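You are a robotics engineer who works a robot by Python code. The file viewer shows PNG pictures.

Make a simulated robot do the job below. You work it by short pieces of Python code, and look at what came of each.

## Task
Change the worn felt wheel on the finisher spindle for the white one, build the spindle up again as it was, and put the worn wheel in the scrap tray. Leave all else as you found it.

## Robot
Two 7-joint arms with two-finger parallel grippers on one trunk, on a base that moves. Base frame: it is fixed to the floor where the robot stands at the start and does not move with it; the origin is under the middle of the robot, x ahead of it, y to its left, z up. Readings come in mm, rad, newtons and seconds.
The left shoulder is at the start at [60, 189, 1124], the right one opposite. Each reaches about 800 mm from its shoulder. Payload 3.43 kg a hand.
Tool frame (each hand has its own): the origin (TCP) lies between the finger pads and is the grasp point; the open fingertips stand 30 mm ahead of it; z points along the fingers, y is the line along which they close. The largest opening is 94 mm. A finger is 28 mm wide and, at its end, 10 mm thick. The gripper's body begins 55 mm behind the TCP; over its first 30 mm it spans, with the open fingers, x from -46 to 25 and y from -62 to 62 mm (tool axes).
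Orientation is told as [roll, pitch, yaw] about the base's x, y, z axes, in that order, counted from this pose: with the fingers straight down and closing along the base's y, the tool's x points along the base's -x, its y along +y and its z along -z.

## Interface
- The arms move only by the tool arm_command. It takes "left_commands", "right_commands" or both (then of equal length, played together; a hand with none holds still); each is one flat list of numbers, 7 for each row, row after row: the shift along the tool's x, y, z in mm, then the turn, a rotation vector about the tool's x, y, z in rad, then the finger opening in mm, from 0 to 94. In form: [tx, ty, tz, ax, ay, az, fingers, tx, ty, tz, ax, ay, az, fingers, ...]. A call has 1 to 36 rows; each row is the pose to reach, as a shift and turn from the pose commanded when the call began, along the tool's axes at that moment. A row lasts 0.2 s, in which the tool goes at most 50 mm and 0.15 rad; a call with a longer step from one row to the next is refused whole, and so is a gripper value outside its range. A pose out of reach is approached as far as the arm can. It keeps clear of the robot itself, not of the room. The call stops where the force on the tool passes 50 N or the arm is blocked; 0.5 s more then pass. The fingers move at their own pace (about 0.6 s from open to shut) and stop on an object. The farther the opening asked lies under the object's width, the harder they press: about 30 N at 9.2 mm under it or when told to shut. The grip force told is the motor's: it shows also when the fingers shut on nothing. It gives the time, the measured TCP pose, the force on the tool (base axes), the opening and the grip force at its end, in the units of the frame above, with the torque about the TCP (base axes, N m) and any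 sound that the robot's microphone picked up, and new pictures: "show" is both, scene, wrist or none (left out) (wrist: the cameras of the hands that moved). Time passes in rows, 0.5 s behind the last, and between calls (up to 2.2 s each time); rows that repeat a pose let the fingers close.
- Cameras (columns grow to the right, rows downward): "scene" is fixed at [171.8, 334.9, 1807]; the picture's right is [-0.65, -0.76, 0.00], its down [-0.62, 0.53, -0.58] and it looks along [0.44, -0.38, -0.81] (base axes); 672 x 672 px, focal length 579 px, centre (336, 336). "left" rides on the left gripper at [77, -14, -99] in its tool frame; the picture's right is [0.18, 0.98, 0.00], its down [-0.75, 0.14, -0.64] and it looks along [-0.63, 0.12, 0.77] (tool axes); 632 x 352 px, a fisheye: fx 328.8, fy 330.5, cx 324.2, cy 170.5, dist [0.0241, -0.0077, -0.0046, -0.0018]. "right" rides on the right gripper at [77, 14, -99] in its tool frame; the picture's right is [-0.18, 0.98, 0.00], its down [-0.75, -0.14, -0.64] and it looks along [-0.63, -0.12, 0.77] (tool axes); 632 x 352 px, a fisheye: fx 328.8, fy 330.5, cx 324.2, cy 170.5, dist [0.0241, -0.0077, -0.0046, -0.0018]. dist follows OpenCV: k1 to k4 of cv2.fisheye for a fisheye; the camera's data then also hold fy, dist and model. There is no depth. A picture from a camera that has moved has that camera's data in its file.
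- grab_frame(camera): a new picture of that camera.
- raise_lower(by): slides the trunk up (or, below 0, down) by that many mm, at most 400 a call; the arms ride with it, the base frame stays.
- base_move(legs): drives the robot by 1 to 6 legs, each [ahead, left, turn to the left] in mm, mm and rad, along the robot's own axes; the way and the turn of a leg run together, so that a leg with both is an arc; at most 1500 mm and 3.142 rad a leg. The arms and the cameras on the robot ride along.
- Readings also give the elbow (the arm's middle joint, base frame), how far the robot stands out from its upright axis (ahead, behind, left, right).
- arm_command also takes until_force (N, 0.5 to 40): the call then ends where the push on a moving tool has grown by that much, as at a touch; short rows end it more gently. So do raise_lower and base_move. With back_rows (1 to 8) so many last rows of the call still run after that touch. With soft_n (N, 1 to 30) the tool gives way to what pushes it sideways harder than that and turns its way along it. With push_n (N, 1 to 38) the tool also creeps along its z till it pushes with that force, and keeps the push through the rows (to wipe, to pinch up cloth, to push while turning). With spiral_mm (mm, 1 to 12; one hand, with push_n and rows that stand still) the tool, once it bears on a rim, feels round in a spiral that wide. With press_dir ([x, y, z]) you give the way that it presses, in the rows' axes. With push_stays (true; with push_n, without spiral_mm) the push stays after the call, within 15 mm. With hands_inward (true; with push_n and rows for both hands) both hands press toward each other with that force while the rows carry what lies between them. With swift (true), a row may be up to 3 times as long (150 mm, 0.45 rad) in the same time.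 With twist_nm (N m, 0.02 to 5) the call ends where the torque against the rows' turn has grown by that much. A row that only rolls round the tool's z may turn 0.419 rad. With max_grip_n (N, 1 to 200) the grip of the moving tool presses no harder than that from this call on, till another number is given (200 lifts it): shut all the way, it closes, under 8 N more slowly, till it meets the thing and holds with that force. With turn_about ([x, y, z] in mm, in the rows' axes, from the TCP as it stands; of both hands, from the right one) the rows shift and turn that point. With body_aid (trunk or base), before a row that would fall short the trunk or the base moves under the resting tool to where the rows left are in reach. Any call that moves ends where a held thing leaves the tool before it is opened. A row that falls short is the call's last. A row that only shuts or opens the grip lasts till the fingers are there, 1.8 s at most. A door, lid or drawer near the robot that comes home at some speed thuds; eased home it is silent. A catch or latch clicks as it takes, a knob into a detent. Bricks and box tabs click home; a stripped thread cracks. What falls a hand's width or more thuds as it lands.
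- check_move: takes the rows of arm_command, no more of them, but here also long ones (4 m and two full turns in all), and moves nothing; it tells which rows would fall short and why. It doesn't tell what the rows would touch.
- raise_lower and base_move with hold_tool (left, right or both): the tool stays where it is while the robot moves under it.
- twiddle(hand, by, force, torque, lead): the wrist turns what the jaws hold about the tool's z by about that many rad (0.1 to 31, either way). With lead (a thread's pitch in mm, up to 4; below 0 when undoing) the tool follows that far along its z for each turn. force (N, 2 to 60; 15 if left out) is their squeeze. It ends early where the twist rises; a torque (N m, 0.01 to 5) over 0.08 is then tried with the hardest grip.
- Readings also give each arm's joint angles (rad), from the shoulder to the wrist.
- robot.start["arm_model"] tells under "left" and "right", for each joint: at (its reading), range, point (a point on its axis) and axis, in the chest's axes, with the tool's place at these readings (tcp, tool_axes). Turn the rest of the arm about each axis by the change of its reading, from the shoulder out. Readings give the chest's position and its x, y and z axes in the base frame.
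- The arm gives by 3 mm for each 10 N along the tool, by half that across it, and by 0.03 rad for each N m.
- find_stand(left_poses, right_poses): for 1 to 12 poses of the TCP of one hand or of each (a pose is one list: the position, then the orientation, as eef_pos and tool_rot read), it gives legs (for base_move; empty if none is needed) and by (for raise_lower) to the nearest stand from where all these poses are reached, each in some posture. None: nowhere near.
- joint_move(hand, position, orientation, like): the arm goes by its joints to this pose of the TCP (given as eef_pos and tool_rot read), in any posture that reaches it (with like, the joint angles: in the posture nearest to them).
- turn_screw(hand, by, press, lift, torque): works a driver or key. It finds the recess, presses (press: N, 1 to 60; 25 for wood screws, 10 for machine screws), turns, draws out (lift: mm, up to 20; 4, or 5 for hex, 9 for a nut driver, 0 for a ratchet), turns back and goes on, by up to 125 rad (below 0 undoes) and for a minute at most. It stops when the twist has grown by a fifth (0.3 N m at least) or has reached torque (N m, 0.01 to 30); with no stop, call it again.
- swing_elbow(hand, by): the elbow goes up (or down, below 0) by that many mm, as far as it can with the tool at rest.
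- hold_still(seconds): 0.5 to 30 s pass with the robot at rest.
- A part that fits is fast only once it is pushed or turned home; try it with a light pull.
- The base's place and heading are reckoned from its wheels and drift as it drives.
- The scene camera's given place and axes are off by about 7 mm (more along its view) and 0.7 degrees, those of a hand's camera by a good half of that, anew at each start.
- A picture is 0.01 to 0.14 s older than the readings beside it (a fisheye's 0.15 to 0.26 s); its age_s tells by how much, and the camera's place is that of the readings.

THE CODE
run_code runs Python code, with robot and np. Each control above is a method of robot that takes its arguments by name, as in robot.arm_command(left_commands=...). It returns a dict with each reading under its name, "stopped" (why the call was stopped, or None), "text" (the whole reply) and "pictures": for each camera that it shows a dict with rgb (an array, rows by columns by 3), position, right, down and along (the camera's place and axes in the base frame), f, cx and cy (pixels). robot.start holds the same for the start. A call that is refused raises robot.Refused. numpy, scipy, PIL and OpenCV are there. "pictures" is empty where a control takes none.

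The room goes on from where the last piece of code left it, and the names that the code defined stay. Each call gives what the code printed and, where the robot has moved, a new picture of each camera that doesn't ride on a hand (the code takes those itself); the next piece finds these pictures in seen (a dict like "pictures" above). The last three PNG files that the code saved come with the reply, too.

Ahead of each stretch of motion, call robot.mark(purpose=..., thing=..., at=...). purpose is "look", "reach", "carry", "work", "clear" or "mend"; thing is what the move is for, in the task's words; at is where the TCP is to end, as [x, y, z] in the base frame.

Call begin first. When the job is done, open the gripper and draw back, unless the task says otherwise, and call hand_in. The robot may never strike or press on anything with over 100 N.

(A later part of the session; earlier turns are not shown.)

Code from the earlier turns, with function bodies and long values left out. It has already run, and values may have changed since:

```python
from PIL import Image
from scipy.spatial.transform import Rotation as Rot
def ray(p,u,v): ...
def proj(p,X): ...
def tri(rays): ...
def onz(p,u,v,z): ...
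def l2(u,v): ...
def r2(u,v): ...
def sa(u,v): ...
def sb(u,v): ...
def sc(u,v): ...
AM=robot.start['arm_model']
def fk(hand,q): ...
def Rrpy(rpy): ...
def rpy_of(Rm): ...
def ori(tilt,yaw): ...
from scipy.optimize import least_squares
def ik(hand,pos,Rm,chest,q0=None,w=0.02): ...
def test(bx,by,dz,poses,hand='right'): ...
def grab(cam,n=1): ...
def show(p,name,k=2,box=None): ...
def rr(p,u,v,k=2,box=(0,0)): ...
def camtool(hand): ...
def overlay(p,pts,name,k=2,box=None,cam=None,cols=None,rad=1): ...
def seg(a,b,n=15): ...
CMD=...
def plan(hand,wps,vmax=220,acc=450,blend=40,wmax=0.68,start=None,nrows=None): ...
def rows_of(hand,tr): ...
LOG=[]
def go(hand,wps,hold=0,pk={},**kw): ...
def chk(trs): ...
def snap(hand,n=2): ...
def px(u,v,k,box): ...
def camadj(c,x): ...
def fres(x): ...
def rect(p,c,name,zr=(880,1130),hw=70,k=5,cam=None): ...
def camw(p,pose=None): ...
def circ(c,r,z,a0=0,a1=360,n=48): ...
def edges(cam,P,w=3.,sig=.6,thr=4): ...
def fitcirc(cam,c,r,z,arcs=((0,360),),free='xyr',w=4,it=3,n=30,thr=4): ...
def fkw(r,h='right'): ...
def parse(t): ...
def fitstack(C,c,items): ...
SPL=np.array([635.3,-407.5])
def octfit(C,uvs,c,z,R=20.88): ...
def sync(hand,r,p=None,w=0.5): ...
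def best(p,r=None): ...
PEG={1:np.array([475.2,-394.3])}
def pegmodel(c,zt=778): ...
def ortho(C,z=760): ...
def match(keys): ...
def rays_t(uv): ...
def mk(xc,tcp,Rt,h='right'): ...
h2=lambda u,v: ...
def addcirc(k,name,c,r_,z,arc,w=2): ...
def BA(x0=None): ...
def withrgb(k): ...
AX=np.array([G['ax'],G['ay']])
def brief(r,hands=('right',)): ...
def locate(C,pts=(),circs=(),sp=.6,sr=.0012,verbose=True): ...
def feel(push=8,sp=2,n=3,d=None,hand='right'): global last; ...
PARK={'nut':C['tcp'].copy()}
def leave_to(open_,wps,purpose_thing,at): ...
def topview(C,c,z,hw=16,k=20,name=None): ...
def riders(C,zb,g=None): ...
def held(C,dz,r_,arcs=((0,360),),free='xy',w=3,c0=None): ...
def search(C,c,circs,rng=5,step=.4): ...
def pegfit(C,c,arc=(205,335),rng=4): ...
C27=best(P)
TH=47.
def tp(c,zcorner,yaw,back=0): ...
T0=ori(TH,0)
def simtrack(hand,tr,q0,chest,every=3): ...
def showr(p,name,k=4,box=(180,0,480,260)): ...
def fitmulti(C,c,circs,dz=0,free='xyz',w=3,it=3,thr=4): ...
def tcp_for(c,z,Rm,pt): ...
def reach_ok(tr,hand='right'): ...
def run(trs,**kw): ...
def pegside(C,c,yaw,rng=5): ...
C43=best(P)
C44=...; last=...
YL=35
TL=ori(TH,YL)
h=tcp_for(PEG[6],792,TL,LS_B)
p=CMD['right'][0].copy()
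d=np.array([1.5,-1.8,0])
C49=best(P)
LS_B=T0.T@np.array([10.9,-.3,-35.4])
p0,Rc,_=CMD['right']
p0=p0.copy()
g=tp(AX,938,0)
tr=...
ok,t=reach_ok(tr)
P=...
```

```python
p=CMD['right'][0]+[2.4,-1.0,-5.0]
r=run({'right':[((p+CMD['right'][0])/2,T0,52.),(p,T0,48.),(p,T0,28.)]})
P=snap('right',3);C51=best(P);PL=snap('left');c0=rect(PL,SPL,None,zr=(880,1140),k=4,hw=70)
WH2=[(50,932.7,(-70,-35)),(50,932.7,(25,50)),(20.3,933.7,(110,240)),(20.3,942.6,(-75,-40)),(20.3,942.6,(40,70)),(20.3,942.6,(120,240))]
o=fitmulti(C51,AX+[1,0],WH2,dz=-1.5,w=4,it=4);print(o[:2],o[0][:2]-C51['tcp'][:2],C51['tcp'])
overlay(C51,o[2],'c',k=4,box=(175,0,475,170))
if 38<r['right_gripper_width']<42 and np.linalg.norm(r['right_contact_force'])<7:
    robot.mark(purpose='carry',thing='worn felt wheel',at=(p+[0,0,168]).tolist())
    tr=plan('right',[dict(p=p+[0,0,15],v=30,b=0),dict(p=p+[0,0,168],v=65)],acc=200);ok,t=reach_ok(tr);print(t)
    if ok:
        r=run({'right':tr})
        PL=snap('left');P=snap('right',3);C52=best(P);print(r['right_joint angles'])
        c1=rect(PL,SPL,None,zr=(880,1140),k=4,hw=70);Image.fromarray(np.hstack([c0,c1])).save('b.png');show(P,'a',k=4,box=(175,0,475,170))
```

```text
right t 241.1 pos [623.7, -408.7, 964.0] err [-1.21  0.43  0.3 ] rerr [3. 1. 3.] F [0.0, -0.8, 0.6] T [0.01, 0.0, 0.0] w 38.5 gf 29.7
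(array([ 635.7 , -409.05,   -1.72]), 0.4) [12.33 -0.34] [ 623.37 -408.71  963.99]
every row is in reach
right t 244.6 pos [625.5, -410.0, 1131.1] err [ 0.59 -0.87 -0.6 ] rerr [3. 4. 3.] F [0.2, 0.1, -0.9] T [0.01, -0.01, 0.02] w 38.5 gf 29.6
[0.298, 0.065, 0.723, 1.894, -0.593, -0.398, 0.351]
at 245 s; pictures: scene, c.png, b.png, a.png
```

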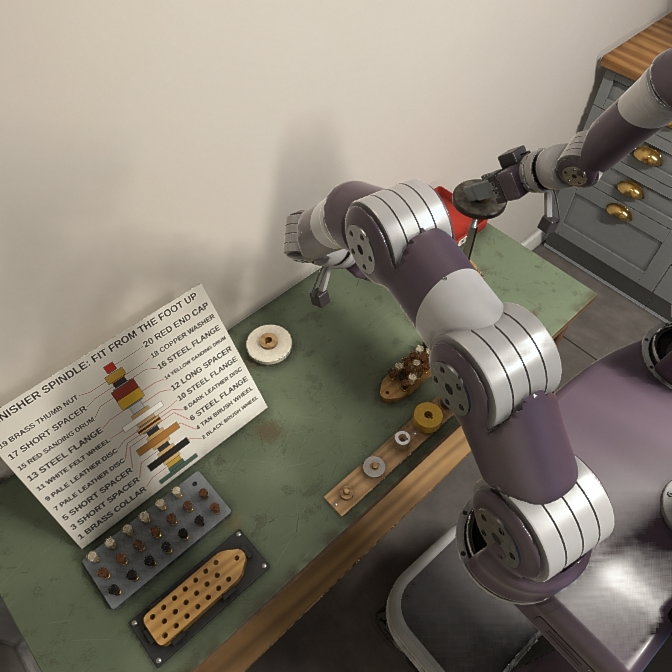

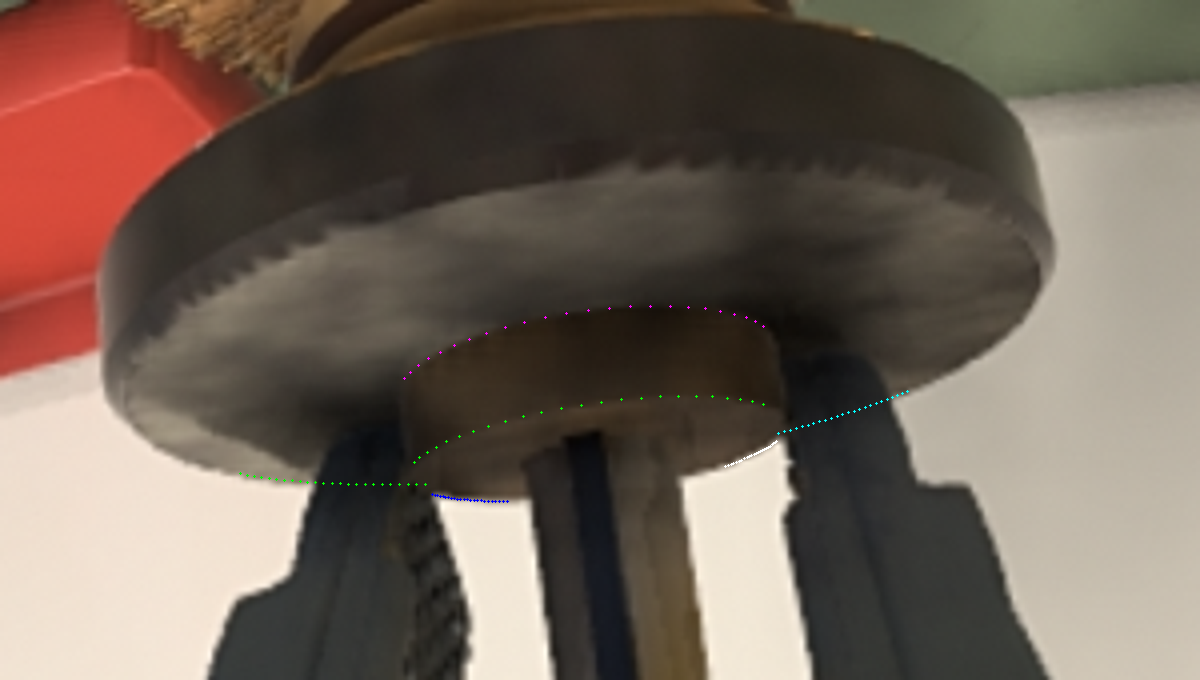

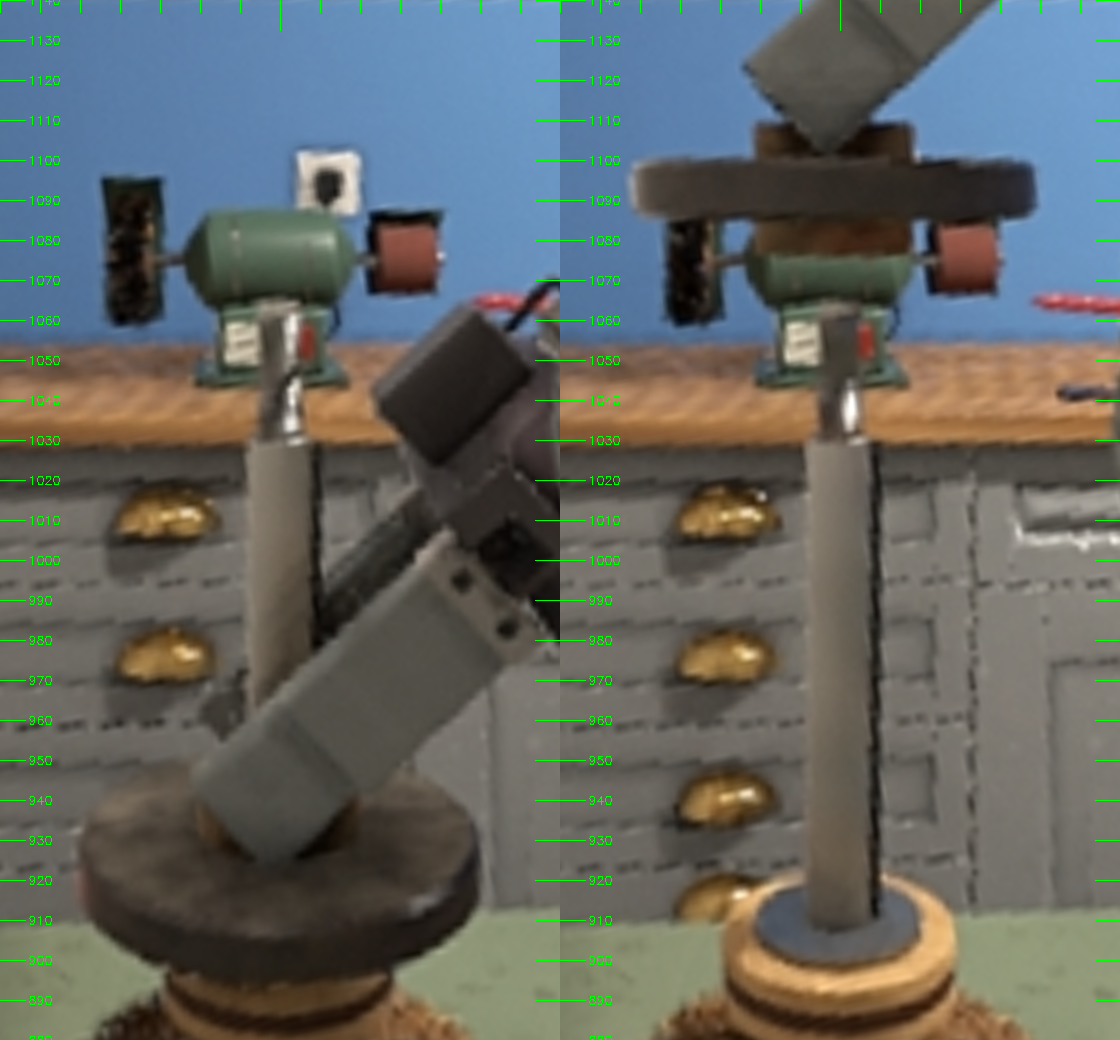

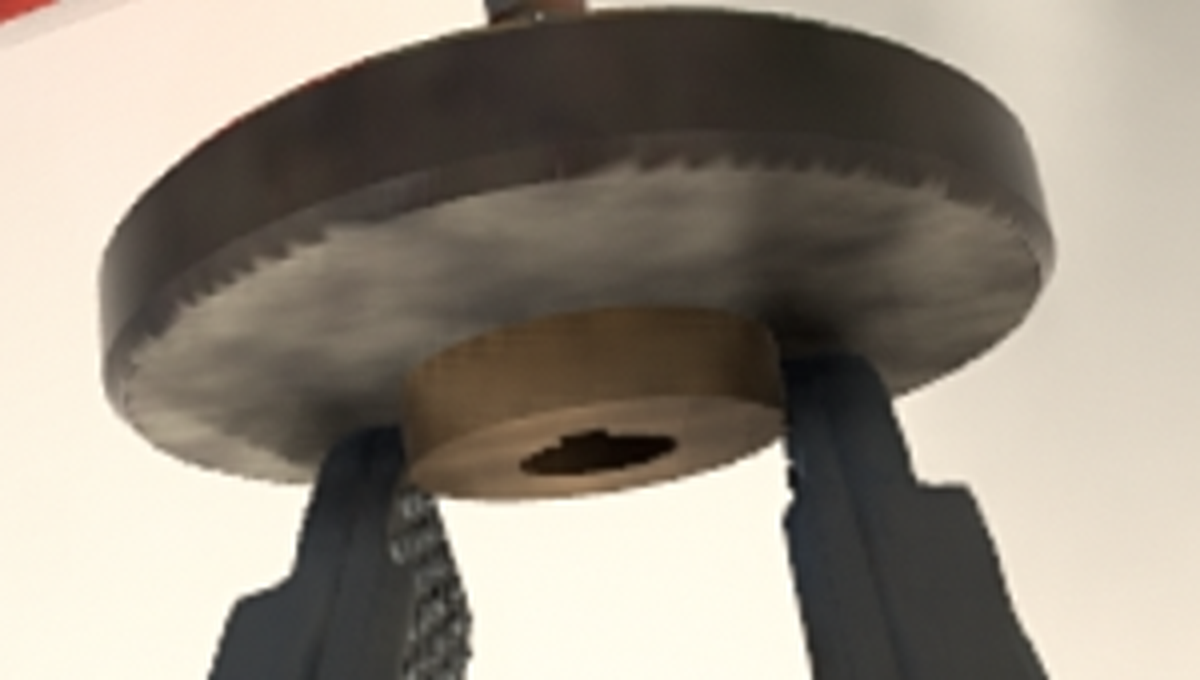

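```python
WW_B=T0.T@np.array([10.6,-.3,-54.8])
C2=withrgb('2');C3=withrgb('3');C4=withrgb('4')
print('far right',tri([rr(C2,588,463),rr(C44,388,174)]))
print('near right',tri([rr(C2,545,363),rr(C44,277,114),rr(C3,354,257)]))
print('far left',tri([rr(C2,727,444),rr(C3,596,368)]))
print('near left',tri([rr(C2,707,337),rr(C3,545,208)]))
print('white hub',tri([rr(C2,1125,315),rr(C3,1124,197),rr(C43,173,219),rr(C44,1153,31)]))
WXY=tri([rr(C2,1125,315),rr(C3,1124,197),rr(C43,173,219),rr(C44,1153,31)])[0]
ims=[topview(CC,WXY[:2],793,hw=24,k=8) for CC in (C3,C4,withrgb('8'),C43)]
Image.fromarray(np.vstack([np.hstack(ims[:2]),np.hstack(ims[2:])])).save('a.png')
_=topview(C27,(633.6,-408.58),1029,hw=16,k=20,name='b')
```

```text
far right (array([ 926.99, -672.4 ,  796.47]), [2.0, 2.0])
near right (array([ 769.31, -678.08,  793.91]), [2.4, 2.6, 0.8])
far left (array([ 926.19, -509.38,  792.39]), [0.3, 0.3])
near left (array([ 765.52, -511.29,  789.8 ]), [1.4, 1.4])
white hub (array([815.69, -32.24, 801.26]), [2.1, 1.6, 6.9, 7.7])
at 245 s; pictures: a.png, b.png
```

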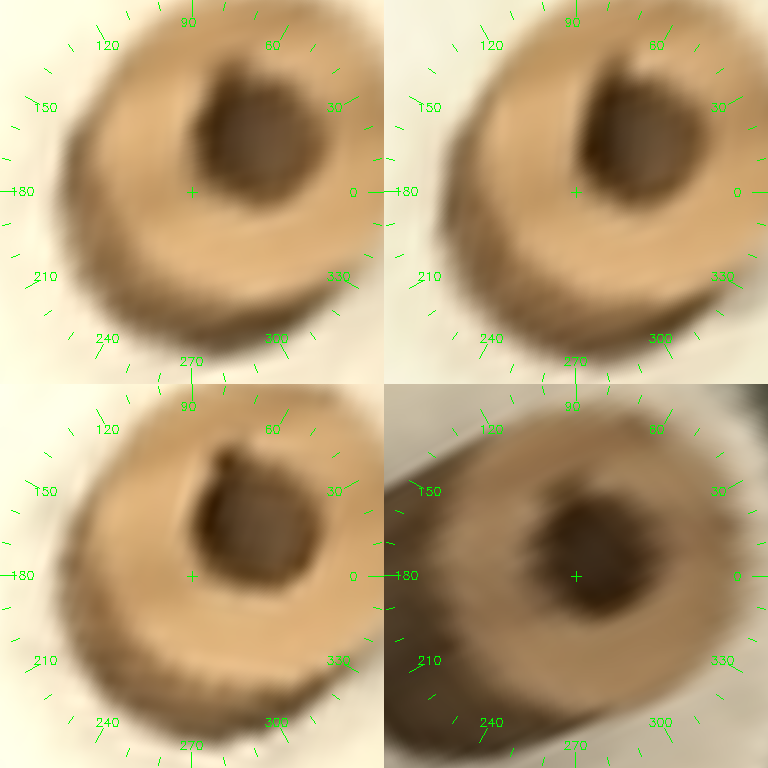

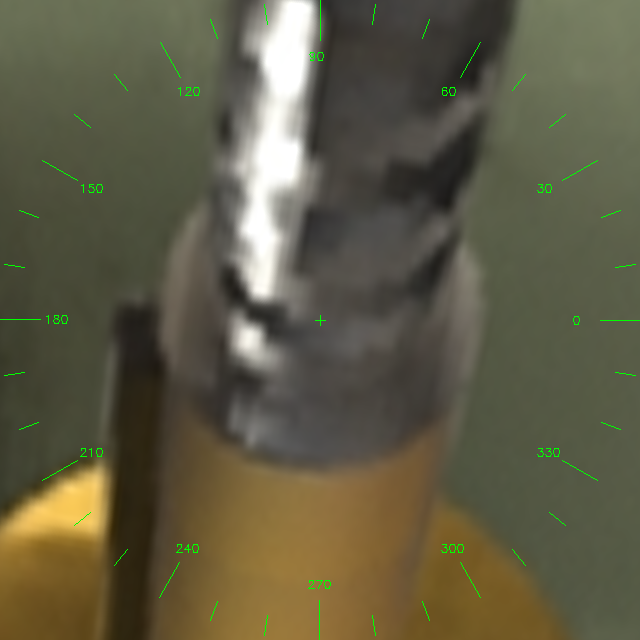

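```python
WXY=np.array([823.,-26.]);TRAY=np.array([838.,-590.])
def clearance(q,chest):
    p_,Rm,pts=fk('right',q);pts=pts+chest;p_=p_+chest
    def d(A):
        A=np.atleast_2d(A);z=np.clip(A[:,2],760,1064);return np.sqrt(((A[:,:2]-AX)**2).sum(1)+(A[:,2]-z)**2).min()
    return dict(fore=round(d(seg(pts[3],pts[5]))),wrist=round(d(seg(pts[5],p_-55*Rm[:,2]))),cam=round(d(p_+Rm@[80,14,-110])),tip=round(d(p_+30*Rm[:,2])))
def simtrack(hand,tr,q0,chest,every=3):
    q=np.array(q0);m=AM[hand];lo,hi=np.array(m['range']).T
    for i,(p,Rm,g) in enumerate(tr):
        qq=q.copy()
        def f(x):
            pp,Rq,_=fk(hand,x);return np.r_[(pp+chest-p)/100,Rot.from_matrix(Rq@Rm.T).as_rotvec(),.01*(x-qq)]
        s=least_squares(f,np.clip(q,lo+.031,hi-.031),bounds=(lo+.03,hi-.03));q=s.x
        if i%every==0 or i==len(tr)-1: print(i,np.round(p),np.round(q,2),round(np.linalg.norm(s.fun[:3])*100,1),clearance(q,chest) if hand=='right' else '')
    return q
ch=np.array(last['chest position']);q=np.array(last['right_joint angles']);print(ch)
YT=5;TT=ori(TH,YT);DZ=160
a=tcp_for(TRAY,762+18+DZ,TT,WW_B)
trA=plan('right',[dict(p=[700,-560,1125],R=TT,b=90),dict(p=a)],vmax=170,acc=300);print('A');q=simtrack('right',trA,q,ch);print(reach_ok(trA)[1])
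ch2=ch-[0,0,DZ];b0=a-[0,0,DZ+18];q=simtrack('right',[(b0,TT,28)],q,ch2)
w0=tp(WXY,800,0,25)
trB=plan('right',[dict(p=b0+[-15,0,60],b=45),dict(p=[545,-560,900],R=ori(TH,-5),b=110),dict(p=[520,-300,900],R=ori(TH,-15),b=110),dict(p=w0+[-50,-10,30],R=T0,b=40),dict(p=w0)],start=(b0,TT,54));print('B',len(trB));q=simtrack('right',trB,q,ch2,2)
w1=tp(WXY,785.3,0);q=simtrack('right',[(w1,T0,28)],q,ch2)
T69=ori(TH,69);hv=tcp_for(AX,1076,T69,WW_B)
trC=plan('right',[dict(p=[600,-150,1020],R=ori(TH,5),b=100),dict(p=[570,-330,1130],R=ori(TH,35),b=70),dict(p=hv,R=T69)],start=(w1+[0,0,DZ],T0,28),vmax=170);print('C',len(trC));q=simtrack('right',trC,q,ch,2)
q=simtrack('right',plan('right',[dict(p=hv-[0,0,168])],start=(hv,T69,28)),q,ch,2)
```

```text
[ 130.9 -133.4 1253.7]
A
0 [ 627. -414. 1131.] [ 0.31  0.09  0.72  1.88 -0.62 -0.4   0.36] 0.0 {'fore': 260, 'wrist': 115, 'cam': 165, 'tip': 50}
3 [ 663. -485. 1128.] [ 0.49  0.36  0.48  1.77 -1.09 -0.43  0.67] 0.0 {'fore': 251, 'wrist': 129, 'cam': 150, 'tip': 102}
6 [ 722. -557. 1098.] [ 0.58  0.76  0.23  1.48 -1.52 -0.47  1.02] 0.0 {'fore': 245, 'wrist': 175, 'cam': 162, 'tip': 184}
9 [ 792. -582. 1031.] [ 0.54  1.19  0.05  1.09 -1.77 -0.46  1.33] 0.0 {'fore': 215, 'wrist': 201, 'cam': 173, 'tip': 249}
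12 [ 827. -591.  995.] [ 0.52  1.51 -0.11  0.77 -2.07 -0.5   1.68] 0.0 {'fore': 193, 'wrist': 211, 'cam': 189, 'tip': 281}
every row is in reach
0 [ 827. -591.  817.] [ 0.52  1.57 -0.12  0.71 -2.07 -0.5   1.68] 0.0 {'fore': 147, 'wrist': 201, 'cam': 189, 'tip': 281}
B 24
0 [ 825. -591.  825.] [ 0.53  1.52 -0.1   0.76 -2.04 -0.49  1.65] 0.0 {'fore': 148, 'wrist': 200, 'cam': 189, 'tip': 279}
2 [ 786. -588.  877.] [ 0.56  1.16  0.08  1.1  -1.77 -0.46  1.33] 0.0 {'fore': 162, 'wrist': 191, 'cam': 177, 'tip': 249}
4 [ 700. -578.  887.] [ 0.62  0.75  0.46  1.36 -1.3  -0.47  0.79] 0.0 {'fore': 189, 'wrist': 171, 'cam': 172, 'tip': 191}
6 [ 615. -564.  894.] [ 0.71  0.44  0.72  1.59 -1.02 -0.55  0.46] 0.0 {'fore': 224, 'wrist': 165, 'cam': 204, 'tip': 157}
8 [ 550. -509.  899.] [ 0.68  0.15  0.94  1.84 -0.72 -0.64  0.2 ] 0.0 {'fore': 248, 'wrist': 157, 'cam': 228, 'tip': 120}
10 [ 532. -424.  900.] [ 0.37 -0.04  1.07  2.01 -0.22 -0.72  0.03] 0.0 {'fore': 250, 'wrist': 142, 'cam': 233, 'tip': 83}
12 [ 533. -337.  899.] [-0.1  -0.03  1.05  2.06  0.37 -0.77 -0.03] 0.0 {'fore': 269, 'wrist': 162, 'cam': 257, 'tip': 103}
14 [ 562. -256.  893.] [-0.41  0.13  0.95  1.93  0.73 -0.72 -0.12] 0.0 {'fore': 287, 'wrist': 196, 'cam': 281, 'tip': 156}
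16 [ 613. -186.  883.] [-0.52  0.35  0.81  1.72  0.88 -0.63 -0.27] 0.0 {'fore': 297, 'wrist': 236, 'cam': 298, 'tip': 218}
18 [ 668. -120.  873.] [-0.57  0.6   0.63  1.5   1.04 -0.54 -0.49] 0.0 {'fore': 316, 'wrist': 292, 'cam': 328, 'tip': 292}
20 [724. -54. 862.] [-0.61  0.91  0.35  1.27  1.33 -0.45 -0.84] 0.0 {'fore': 335, 'wrist': 355, 'cam': 373, 'tip': 372}
22 [779. -27. 835.] [-0.59  1.26  0.09  1.01  1.68 -0.42 -1.26] 0.0 {'fore': 324, 'wrist': 381, 'cam': 395, 'tip': 416}
23 [787. -26. 831.] [-0.58  1.32  0.05  0.97  1.74 -0.42 -1.33] 0.0 {'fore': 322, 'wrist': 382, 'cam': 397, 'tip': 420}
0 [812. -26. 816.] [-0.56  1.5  -0.07  0.79  1.97 -0.43 -1.61] 0.0 {'fore': 310, 'wrist': 383, 'cam': 398, 'tip': 431}
C 20
0 [804. -30. 977.] [-0.56  1.43 -0.01  0.86  1.87 -0.42 -1.49] 0.0 {'fore': 350, 'wrist': 381, 'cam': 393, 'tip': 424}
2 [755. -59. 988.] [-0.56  1.01  0.46  1.01  1.37 -0.39 -0.96] 0.0 {'fore': 347, 'wrist': 348, 'cam': 361, 'tip': 377}
4 [699. -92. 999.] [-0.55  0.66  0.84  1.13  1.02 -0.43 -0.61] 0.0 {'fore': 329, 'wrist': 313, 'cam': 331, 'tip': 329}
6 [ 646. -128. 1014.] [-0.54  0.36  1.09  1.29  0.78 -0.48 -0.39] 0.0 {'fore': 315, 'wrist': 278, 'cam': 310, 'tip': 284}
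8 [ 607. -175. 1037.] [-0.44  0.06  1.25  1.48  0.49 -0.5  -0.22] 0.0 {'fore': 299, 'wrist': 238, 'cam': 282, 'tip': 236}
10 [ 587. -229. 1069.] [-0.18 -0.13  1.23  1.7  -0.21 -0.49  0.09] 0.0 {'fore': 273, 'wrist': 192, 'cam': 236, 'tip': 187}
12 [ 578. -285. 1102.] [ 0.14 -0.06  0.96  1.9  -0.95 -0.58  0.39] 0.0 {'fore': 263, 'wrist': 157, 'cam': 201, 'tip': 139}
14 [ 587. -344. 1125.] [ 0.4   0.11  0.71  1.88 -1.53 -0.7   0.62] 0.0 {'fore': 261, 'wrist': 132, 'cam': 179, 'tip': 93}
16 [ 603. -378. 1130.] [ 0.5   0.33  0.56  1.69 -1.95 -0.9   0.76] 0.0 {'fore': 255, 'wrist': 117, 'cam': 163, 'tip': 69}
18 [ 625. -411. 1131.] [ 0.54  0.55  0.43  1.43 -2.21 -1.12  0.82] 0.0 {'fore': 259, 'wrist': 114, 'cam': 165, 'tip': 49}
19 [ 630. -418. 1131.] [ 0.55  0.6   0.4   1.38 -2.24 -1.16  0.83] 0.0 {'fore': 262, 'wrist': 116, 'cam': 168, 'tip': 48}
0 [ 630. -418. 1124.] [ 0.55  0.61  0.41  1.38 -2.23 -1.15  0.82] 0.0 {'fore': 256, 'wrist': 110, 'cam': 165, 'tip': 41}
2 [ 630. -418. 1066.] [ 0.55  0.72  0.46  1.33 -2.19 -1.08  0.72] 0.0 {'fore': 215, 'wrist': 65, 'cam': 148, 'tip': 11}
4 [ 630. -418.  992.] [ 0.55  0.9   0.49  1.22 -2.14 -1.02  0.62] 0.0 {'fore': 174, 'wrist': 51, 'cam': 146, 'tip': 11}
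6 [ 630. -418.  963.] [ 0.55  0.98  0.49  1.17 -2.12 -1.01  0.59] 0.0 {'fore': 165, 'wrist': 51, 'cam': 146, 'tip': 11}
at 245 s; pictures: scene
```

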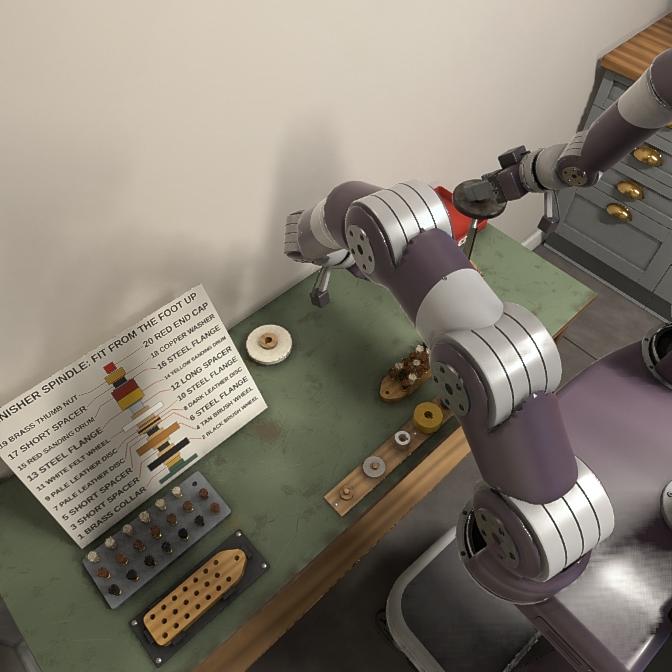

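```python
trL=plan('left',[dict(p=[580,90,1130],R=ori(24,-42),b=150),dict(p=[380,300,1170],R=ori(0,5))],vmax=230,acc=400)
trA=plan('right',[dict(p=[700,-560,1125],R=TT,b=90),dict(p=a)],vmax=170,acc=300,nrows=len(trL));print(len(trL))
t=robot.check_move(left_commands=rows_of('left',trL),right_commands=rows_of('right',trA))['text'];print(t)
if 'every row is in reach' in t:
    robot.mark(purpose='carry',thing='worn felt wheel to the scrap tray',at=(a-[0,0,DZ+18]).tolist())
    r=run({'left':trL,'right':trA});print(r['right_joint angles'])
    P=snap('right',2);C53=best(P);show(P,'b',k=2)
    TRAYC=np.array([[769,-678],[927,-673],[926,-509],[765.5,-511]])
```

```text
18
every row is in reach
left t 248.8 pos [377.1, 298.1, 1169.4] err [-2.9 -1.9 -0.6] rerr [1. 4. 4.] F [-0.6, -0.2, 0.1] T [-0.04, 0.0, 0.01] w 94.3 gf 0.1
right t 248.8 pos [827.6, -588.9, 993.4] err [ 0.19  1.72 -1.4 ] rerr [-3.  1.  3.] F [-0.1, 0.4, 0.0] T [0.01, -0.03, 0.0] w 38.5 gf 29.9
[0.522, 1.497, -0.119, 0.805, -2.042, -0.489, 1.646]
at 249 s; pictures: scene, b.png
```

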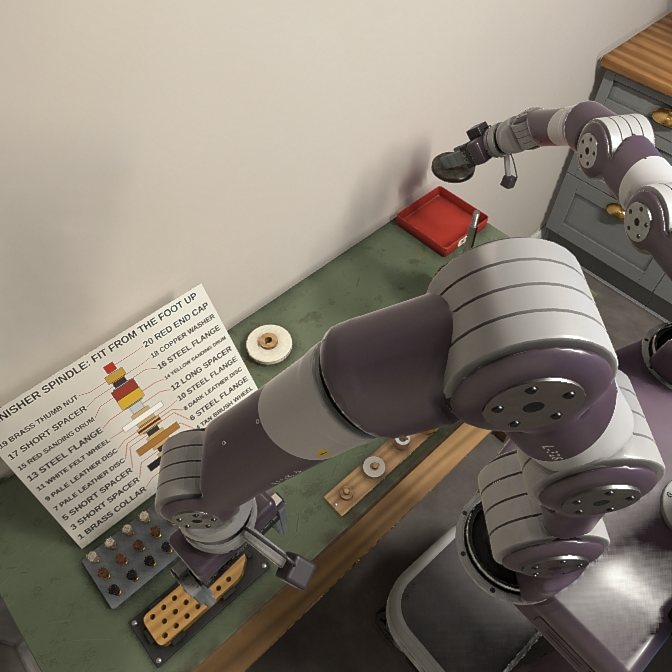

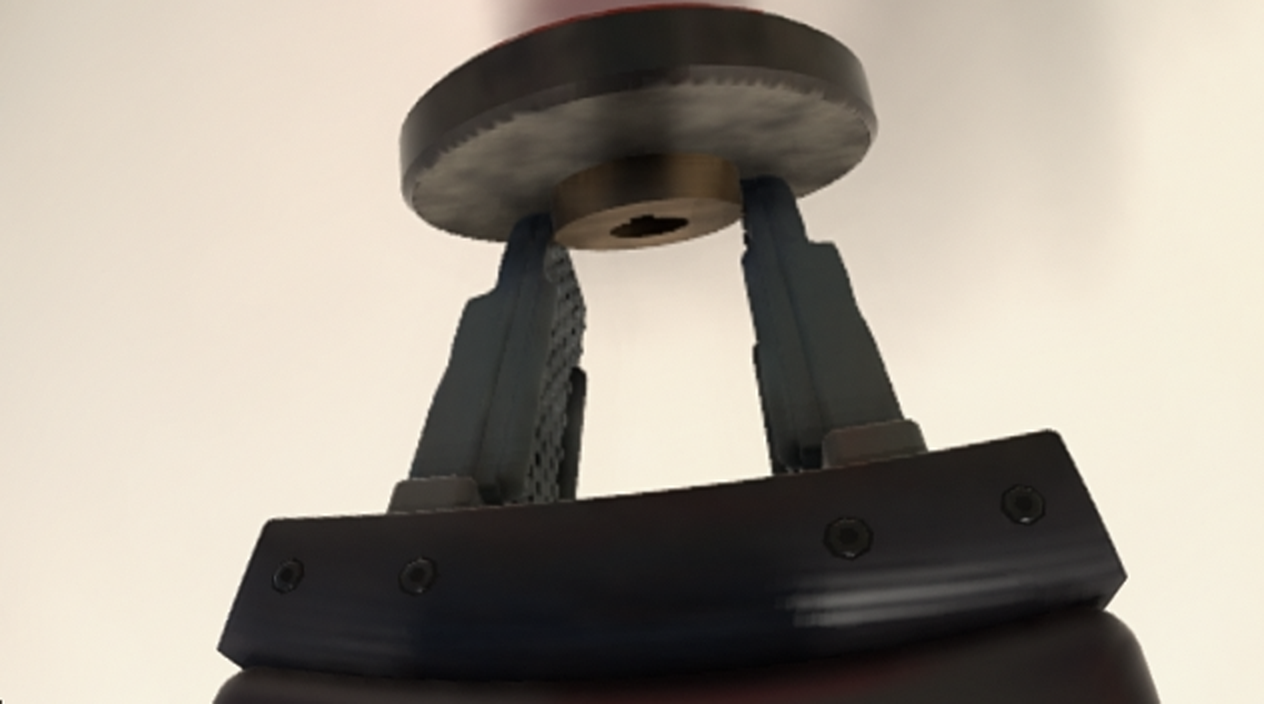

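```python
def trunk(by):
    global last
    z0=last['trunk travel left (down, up)'][1]
    r=robot.raise_lower(by=by);last=r;LOG.append(r['text'])
    for h_ in CMD: CMD[h_][0]=CMD[h_][0]+[0,0,by]
    brief(r,('right',));print(r['chest position']);return r
r=trunk(-DZ)
P=snap('right',2);C54=best(P);wb=C54['tcp']+C54['Rt']@WW_B;print(wb)
overlay(C54,[np.vstack([seg([*TRAYC[i],792],[*TRAYC[(i+1)%4],792]) for i in range(4)])],'b',k=2)
show(grab('scene',2),'a',k=6,box=(380,160,540,290))
```

```text
right t 251.7 pos [826.8, -590.5, 834.1] err [-0.61  0.12 -0.7 ] rerr [-3.  1.  4.] F [0.0, -0.4, -1.2] T [-0.02, -0.01, 0.02] w 38.5 gf 29.9
[130.4, -133.4, 1096.0]
[ 836.77 -588.96  779.46]
at 252 s; pictures: scene, b.png, a.png
```

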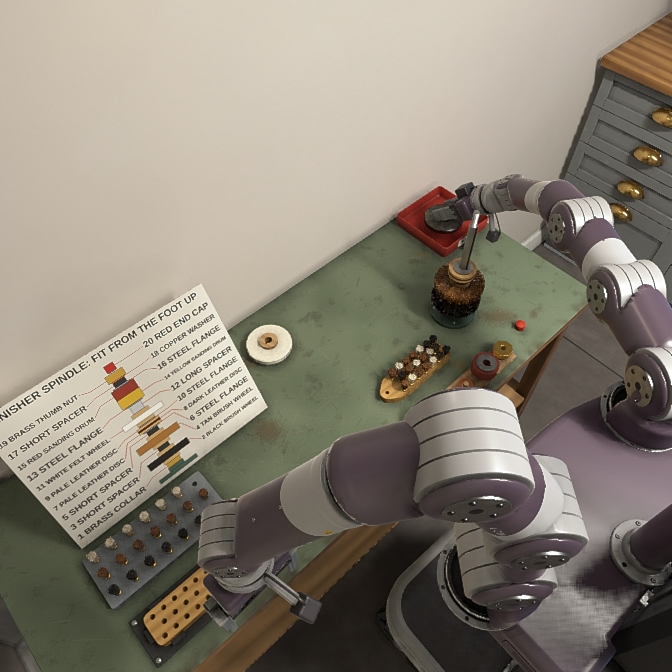

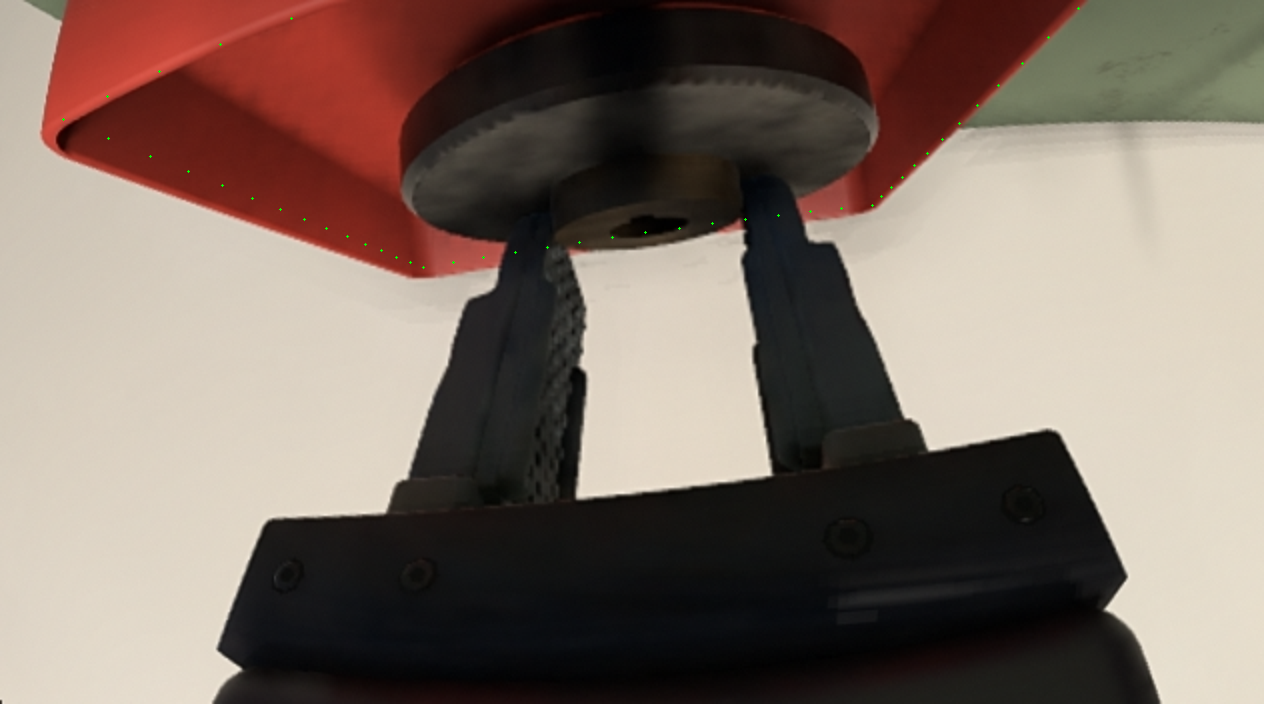

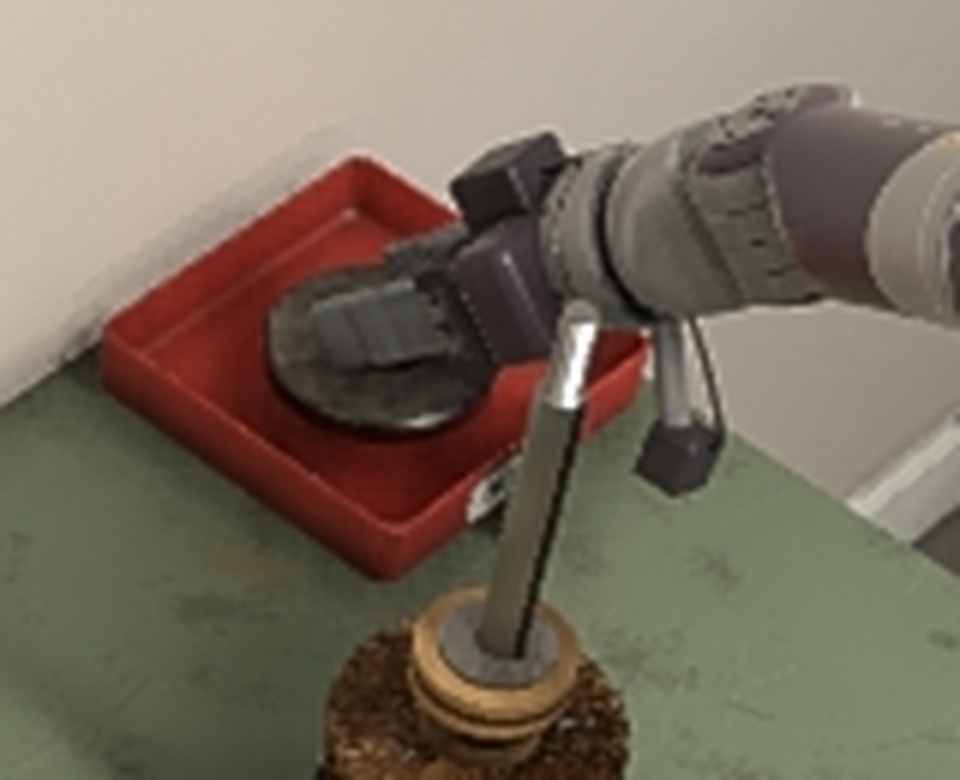

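```python
p=CMD['right'][0].copy()
r=go('right',[dict(p=p+[2,0,-12],v=25,b=0),dict(p=p+[2,0,-23],v=10)],until_force=4)
P=snap('right',2);C55=best(P);print(C55['tcp']+C55['Rt']@WW_B);show(P,'b',k=2)
```

```text
right t 253.6 pos [828.0, -590.1, 818.6] err [-1.41  0.52  0.  ] rerr [-1.  1.  4.] F [-0.6, 0.6, 0.2] T [0.03, -0.03, -0.01] w 38.5 gf 30.2
  > stopped in row 7 (right hand): the force on the tool changed by as much as was asked; the commanded pose now lies on the row's line, as far along as the tool got
[ 838.64 -588.54  763.44]
at 254 s; pictures: scene, b.png
```

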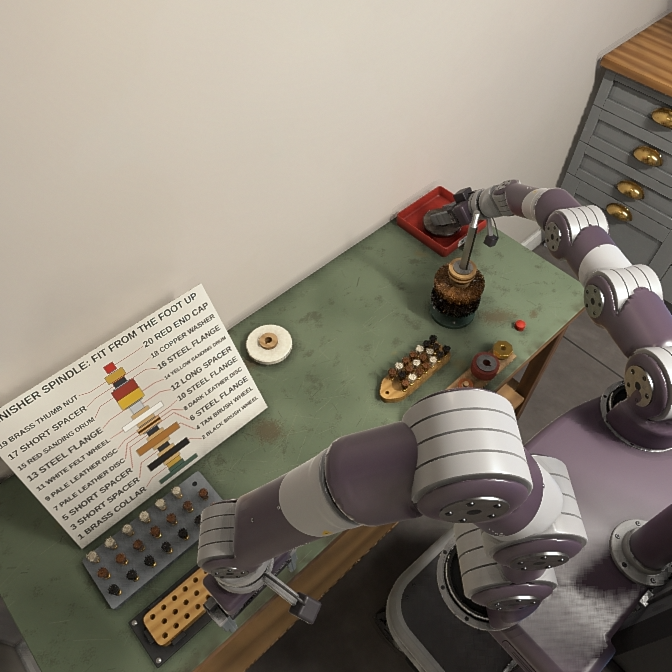

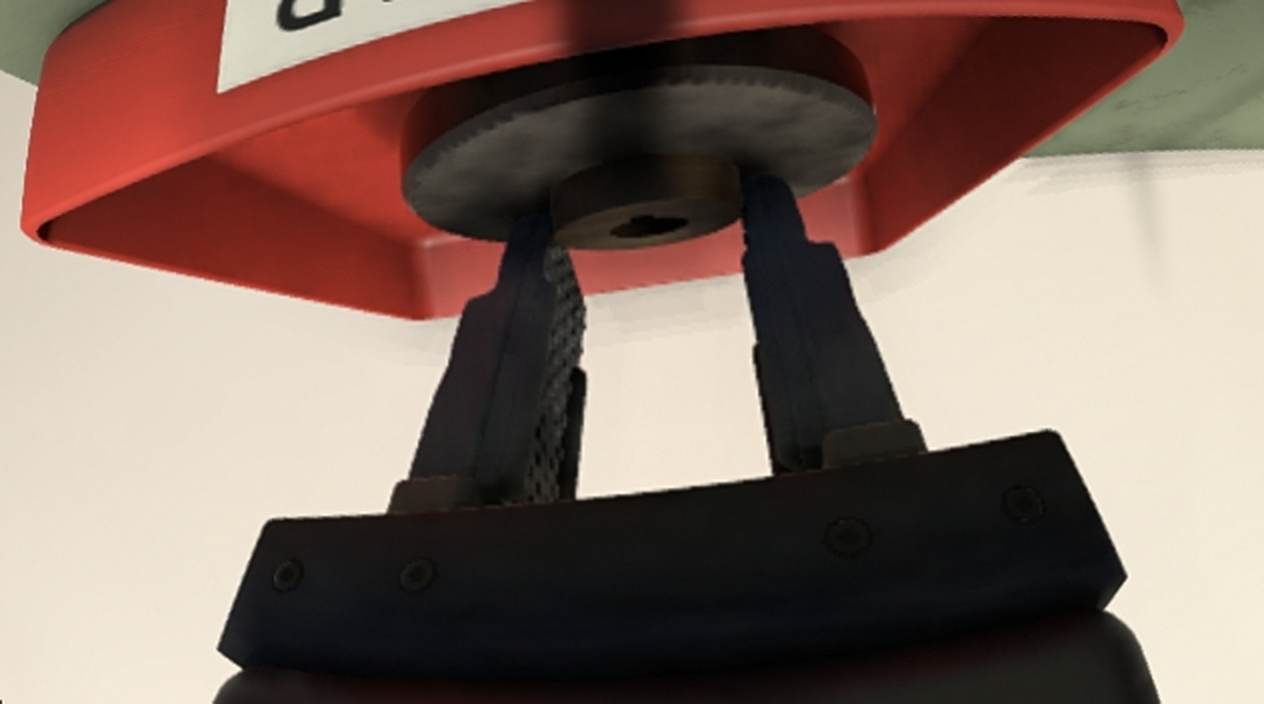

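```python
p0,Rc,_=CMD['right'];p0=p0.copy()
w0=tp(WXY,785+34,0,12)
trB=[(p0,Rc,56.)]
trB+=plan('right',[dict(p=p0+[-5,0,62],b=45),dict(p=[545,-560,905],R=ori(TH,-5),b=110),dict(p=[520,-300,905],R=ori(TH,-15),b=110),dict(p=w0+[-60,-25,25],R=T0,b=50),dict(p=w0)],start=trB[-1])
ok,t=reach_ok(trB);print(len(trB),t,[np.round(x[0]).tolist() for x in trB[:6]])
if ok:
    robot.mark(purpose='reach',thing='white felt wheel',at=tp(WXY,785,0).tolist())
    r=run({'right':trB});print(r['right_joint angles'],r['chest position'])
    P=snap('right',4);C56=best(P);show(P,'a',k=4,box=(175,0,475,170))
```

```text
25 every row is in reach [[829.0, -591.0, 819.0], [829.0, -591.0, 828.0], [824.0, -590.0, 854.0], [795.0, -587.0, 882.0], [751.0, -583.0, 887.0], [708.0, -578.0, 891.0]]
right t 260.0 pos [802.5, -23.5, 846.5] err [ 2.89  2.5  -3.2 ] rerr [-3.  4. -1.] F [0.8, 0.0, 0.4] T [0.03, -0.03, 0.01] w 55.3 gf 0.0
[-0.572, 1.389, -0.079, 0.944, 1.911, -0.436, -1.529] [131.4, -131.4, 1096.3]
at 260 s; pictures: scene, a.png
```

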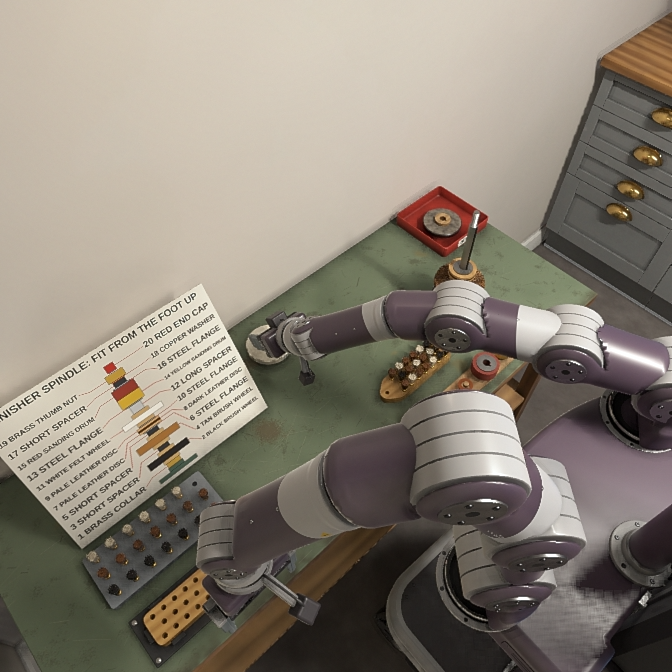

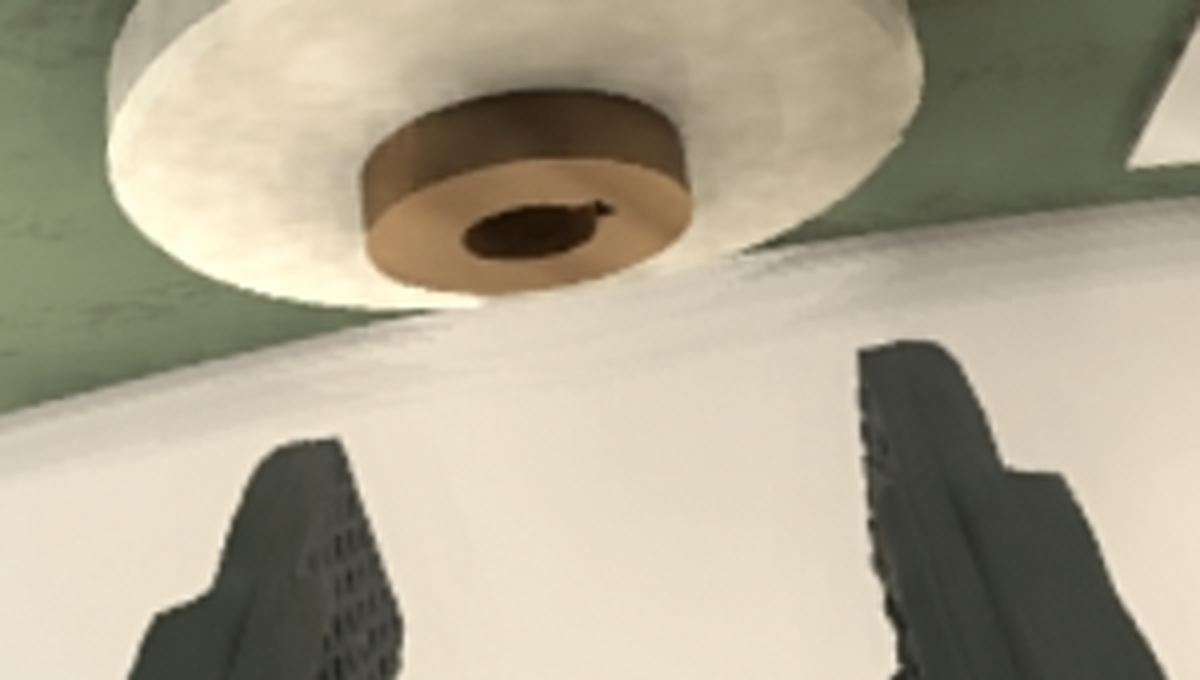

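```python
# calibrate hub radius on the worn wheel (known place), then fit the white one
X=onz(C56,*px(528,229,4,(175,0)),792.8);print(X)
HUB=[(19.8,792.8,(0,360)),(19.8,783.3,(110,250))]
o=fitmulti(C56,X[:2],HUB,w=3,it=4);o_xy=fitmulti(C56,X[:2],HUB,w=3,it=4,free='xy');print(o[:2],o_xy[:2],C56['tcp'])
f=fitcirc(C56,o[0],50,783.3+o[0][2],((25,120),(240,335)),w=4,n=40);print('felt',f)
f=fitcirc(C56,o[0],19.8,792.8+o[0][2],((0,360),),w=2,n=60);print('hub',f)
f2=fitcirc(C56,o[0],8.3,792.8+o[0][2],((140,440),),w=2,n=60);print('bore',f2)
overlay(C56,o[2],'a',k=8,box=(250,10,365,85))
_=topview(C56,(f2['x'],f2['y']),792.8+o[0][2],hw=16,k=24,name='b')
w=fitmulti(C51,AX+[1,0],[(19.8,942.2,(-75,-40)),(19.8,942.2,(40,70)),(19.8,942.2,(110,250)),(19.8,932.7,(110,250))],dz=-1,w=3,it=4);print('worn',w[:2],w[0][:2]-C51['tcp'][:2],932.7+w[0][2]-C51['tcp'][2])
```

```text
[819.31 -28.53 792.8 ]
(array([827.72, -29.5 ,  -2.9 ]), 0.41) (array([820.61, -29.27,   0.  ]), 0.58) [801.63 -22.89 845.18]
felt {'x': 826.03, 'y': -29.26, 'r': 49.64, 'z': 780.4, 'rms': 0.49, 'n': 76}
hub {'x': 827.29, 'y': -29.44, 'r': 20.05, 'z': 789.9, 'rms': 0.2, 'n': 58}
bore {'x': 827.37, 'y': -29.45, 'r': 8.19, 'z': 789.9, 'rms': 0.14, 'n': 60}
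worn (array([ 636.02, -409.02,   -1.29]), 0.44) [12.65 -0.31] -32.57548445544887
at 260 s; pictures: a.png, b.png
```

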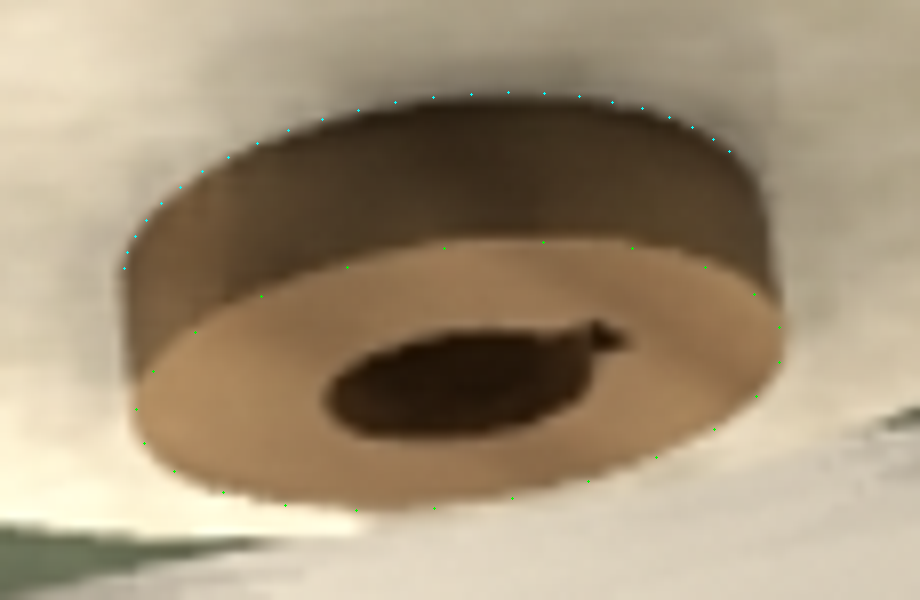

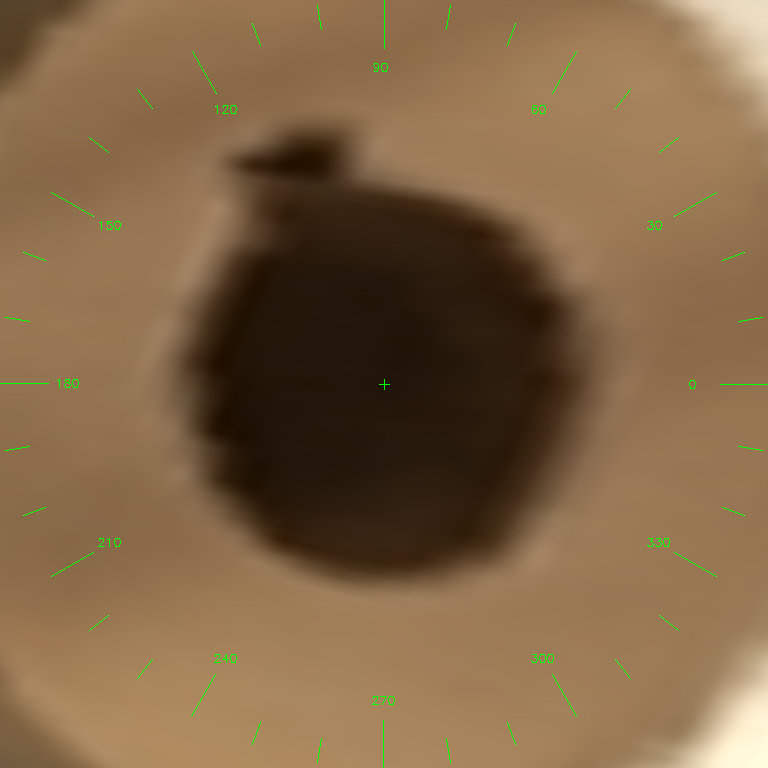

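```python
CMD['right'][0]=C56['tcp'].copy()+[-.3,-.3,.8]
WXY=np.array([822.8,-28.9])
g=tp(WXY,788.5,0)
r=go('right',[dict(p=g,g=54,v=70)],pk=dict(acc=250))
P=snap('right',4);C57=best(P)
HUB=[(19.5,792.8,(-75,75)),(19.5,792.8,(105,255)),(19.5,783.3,(110,250))]
o=fitmulti(C57,WXY,HUB,w=5,it=4);print(o[:2],o[0][:2]-C57['tcp'][:2],783.3+o[0][2]-C57['tcp'][2],C57['tcp'])
w=fitmulti(C51,AX+[1,0],[(19.5,942.2,(-75,-40)),(19.5,942.2,(40,70)),(19.5,942.2,(105,255)),(19.5,932.7,(110,250))],dz=-1,w=3,it=4);print('worn',w[:2],w[0][:2]-C51['tcp'][:2],932.7+w[0][2]-C51['tcp'][2])
overlay(C57,o[2]+[circ(o[0],50,783.3+o[0][2],n=90)],'a',k=4,box=(175,0,475,170))
```

```text
right t 261.5 pos [809.0, -30.7, 822.1] err [-2.41 -1.8   2.9 ] rerr [-1.  2. -1.] F [0.5, 1.1, -0.1] T [0.03, 0.01, -0.01] w 54.5 gf 0.1
(array([825.51, -26.19,  -1.08]), 0.54) [16.82  3.29] -39.89660622811948 [808.69 -29.48 822.11]
worn (array([ 634.6 , -408.87,   -0.92]), 0.51) [11.23 -0.16] -32.205095172485585
at 262 s; pictures: scene, a.png
```

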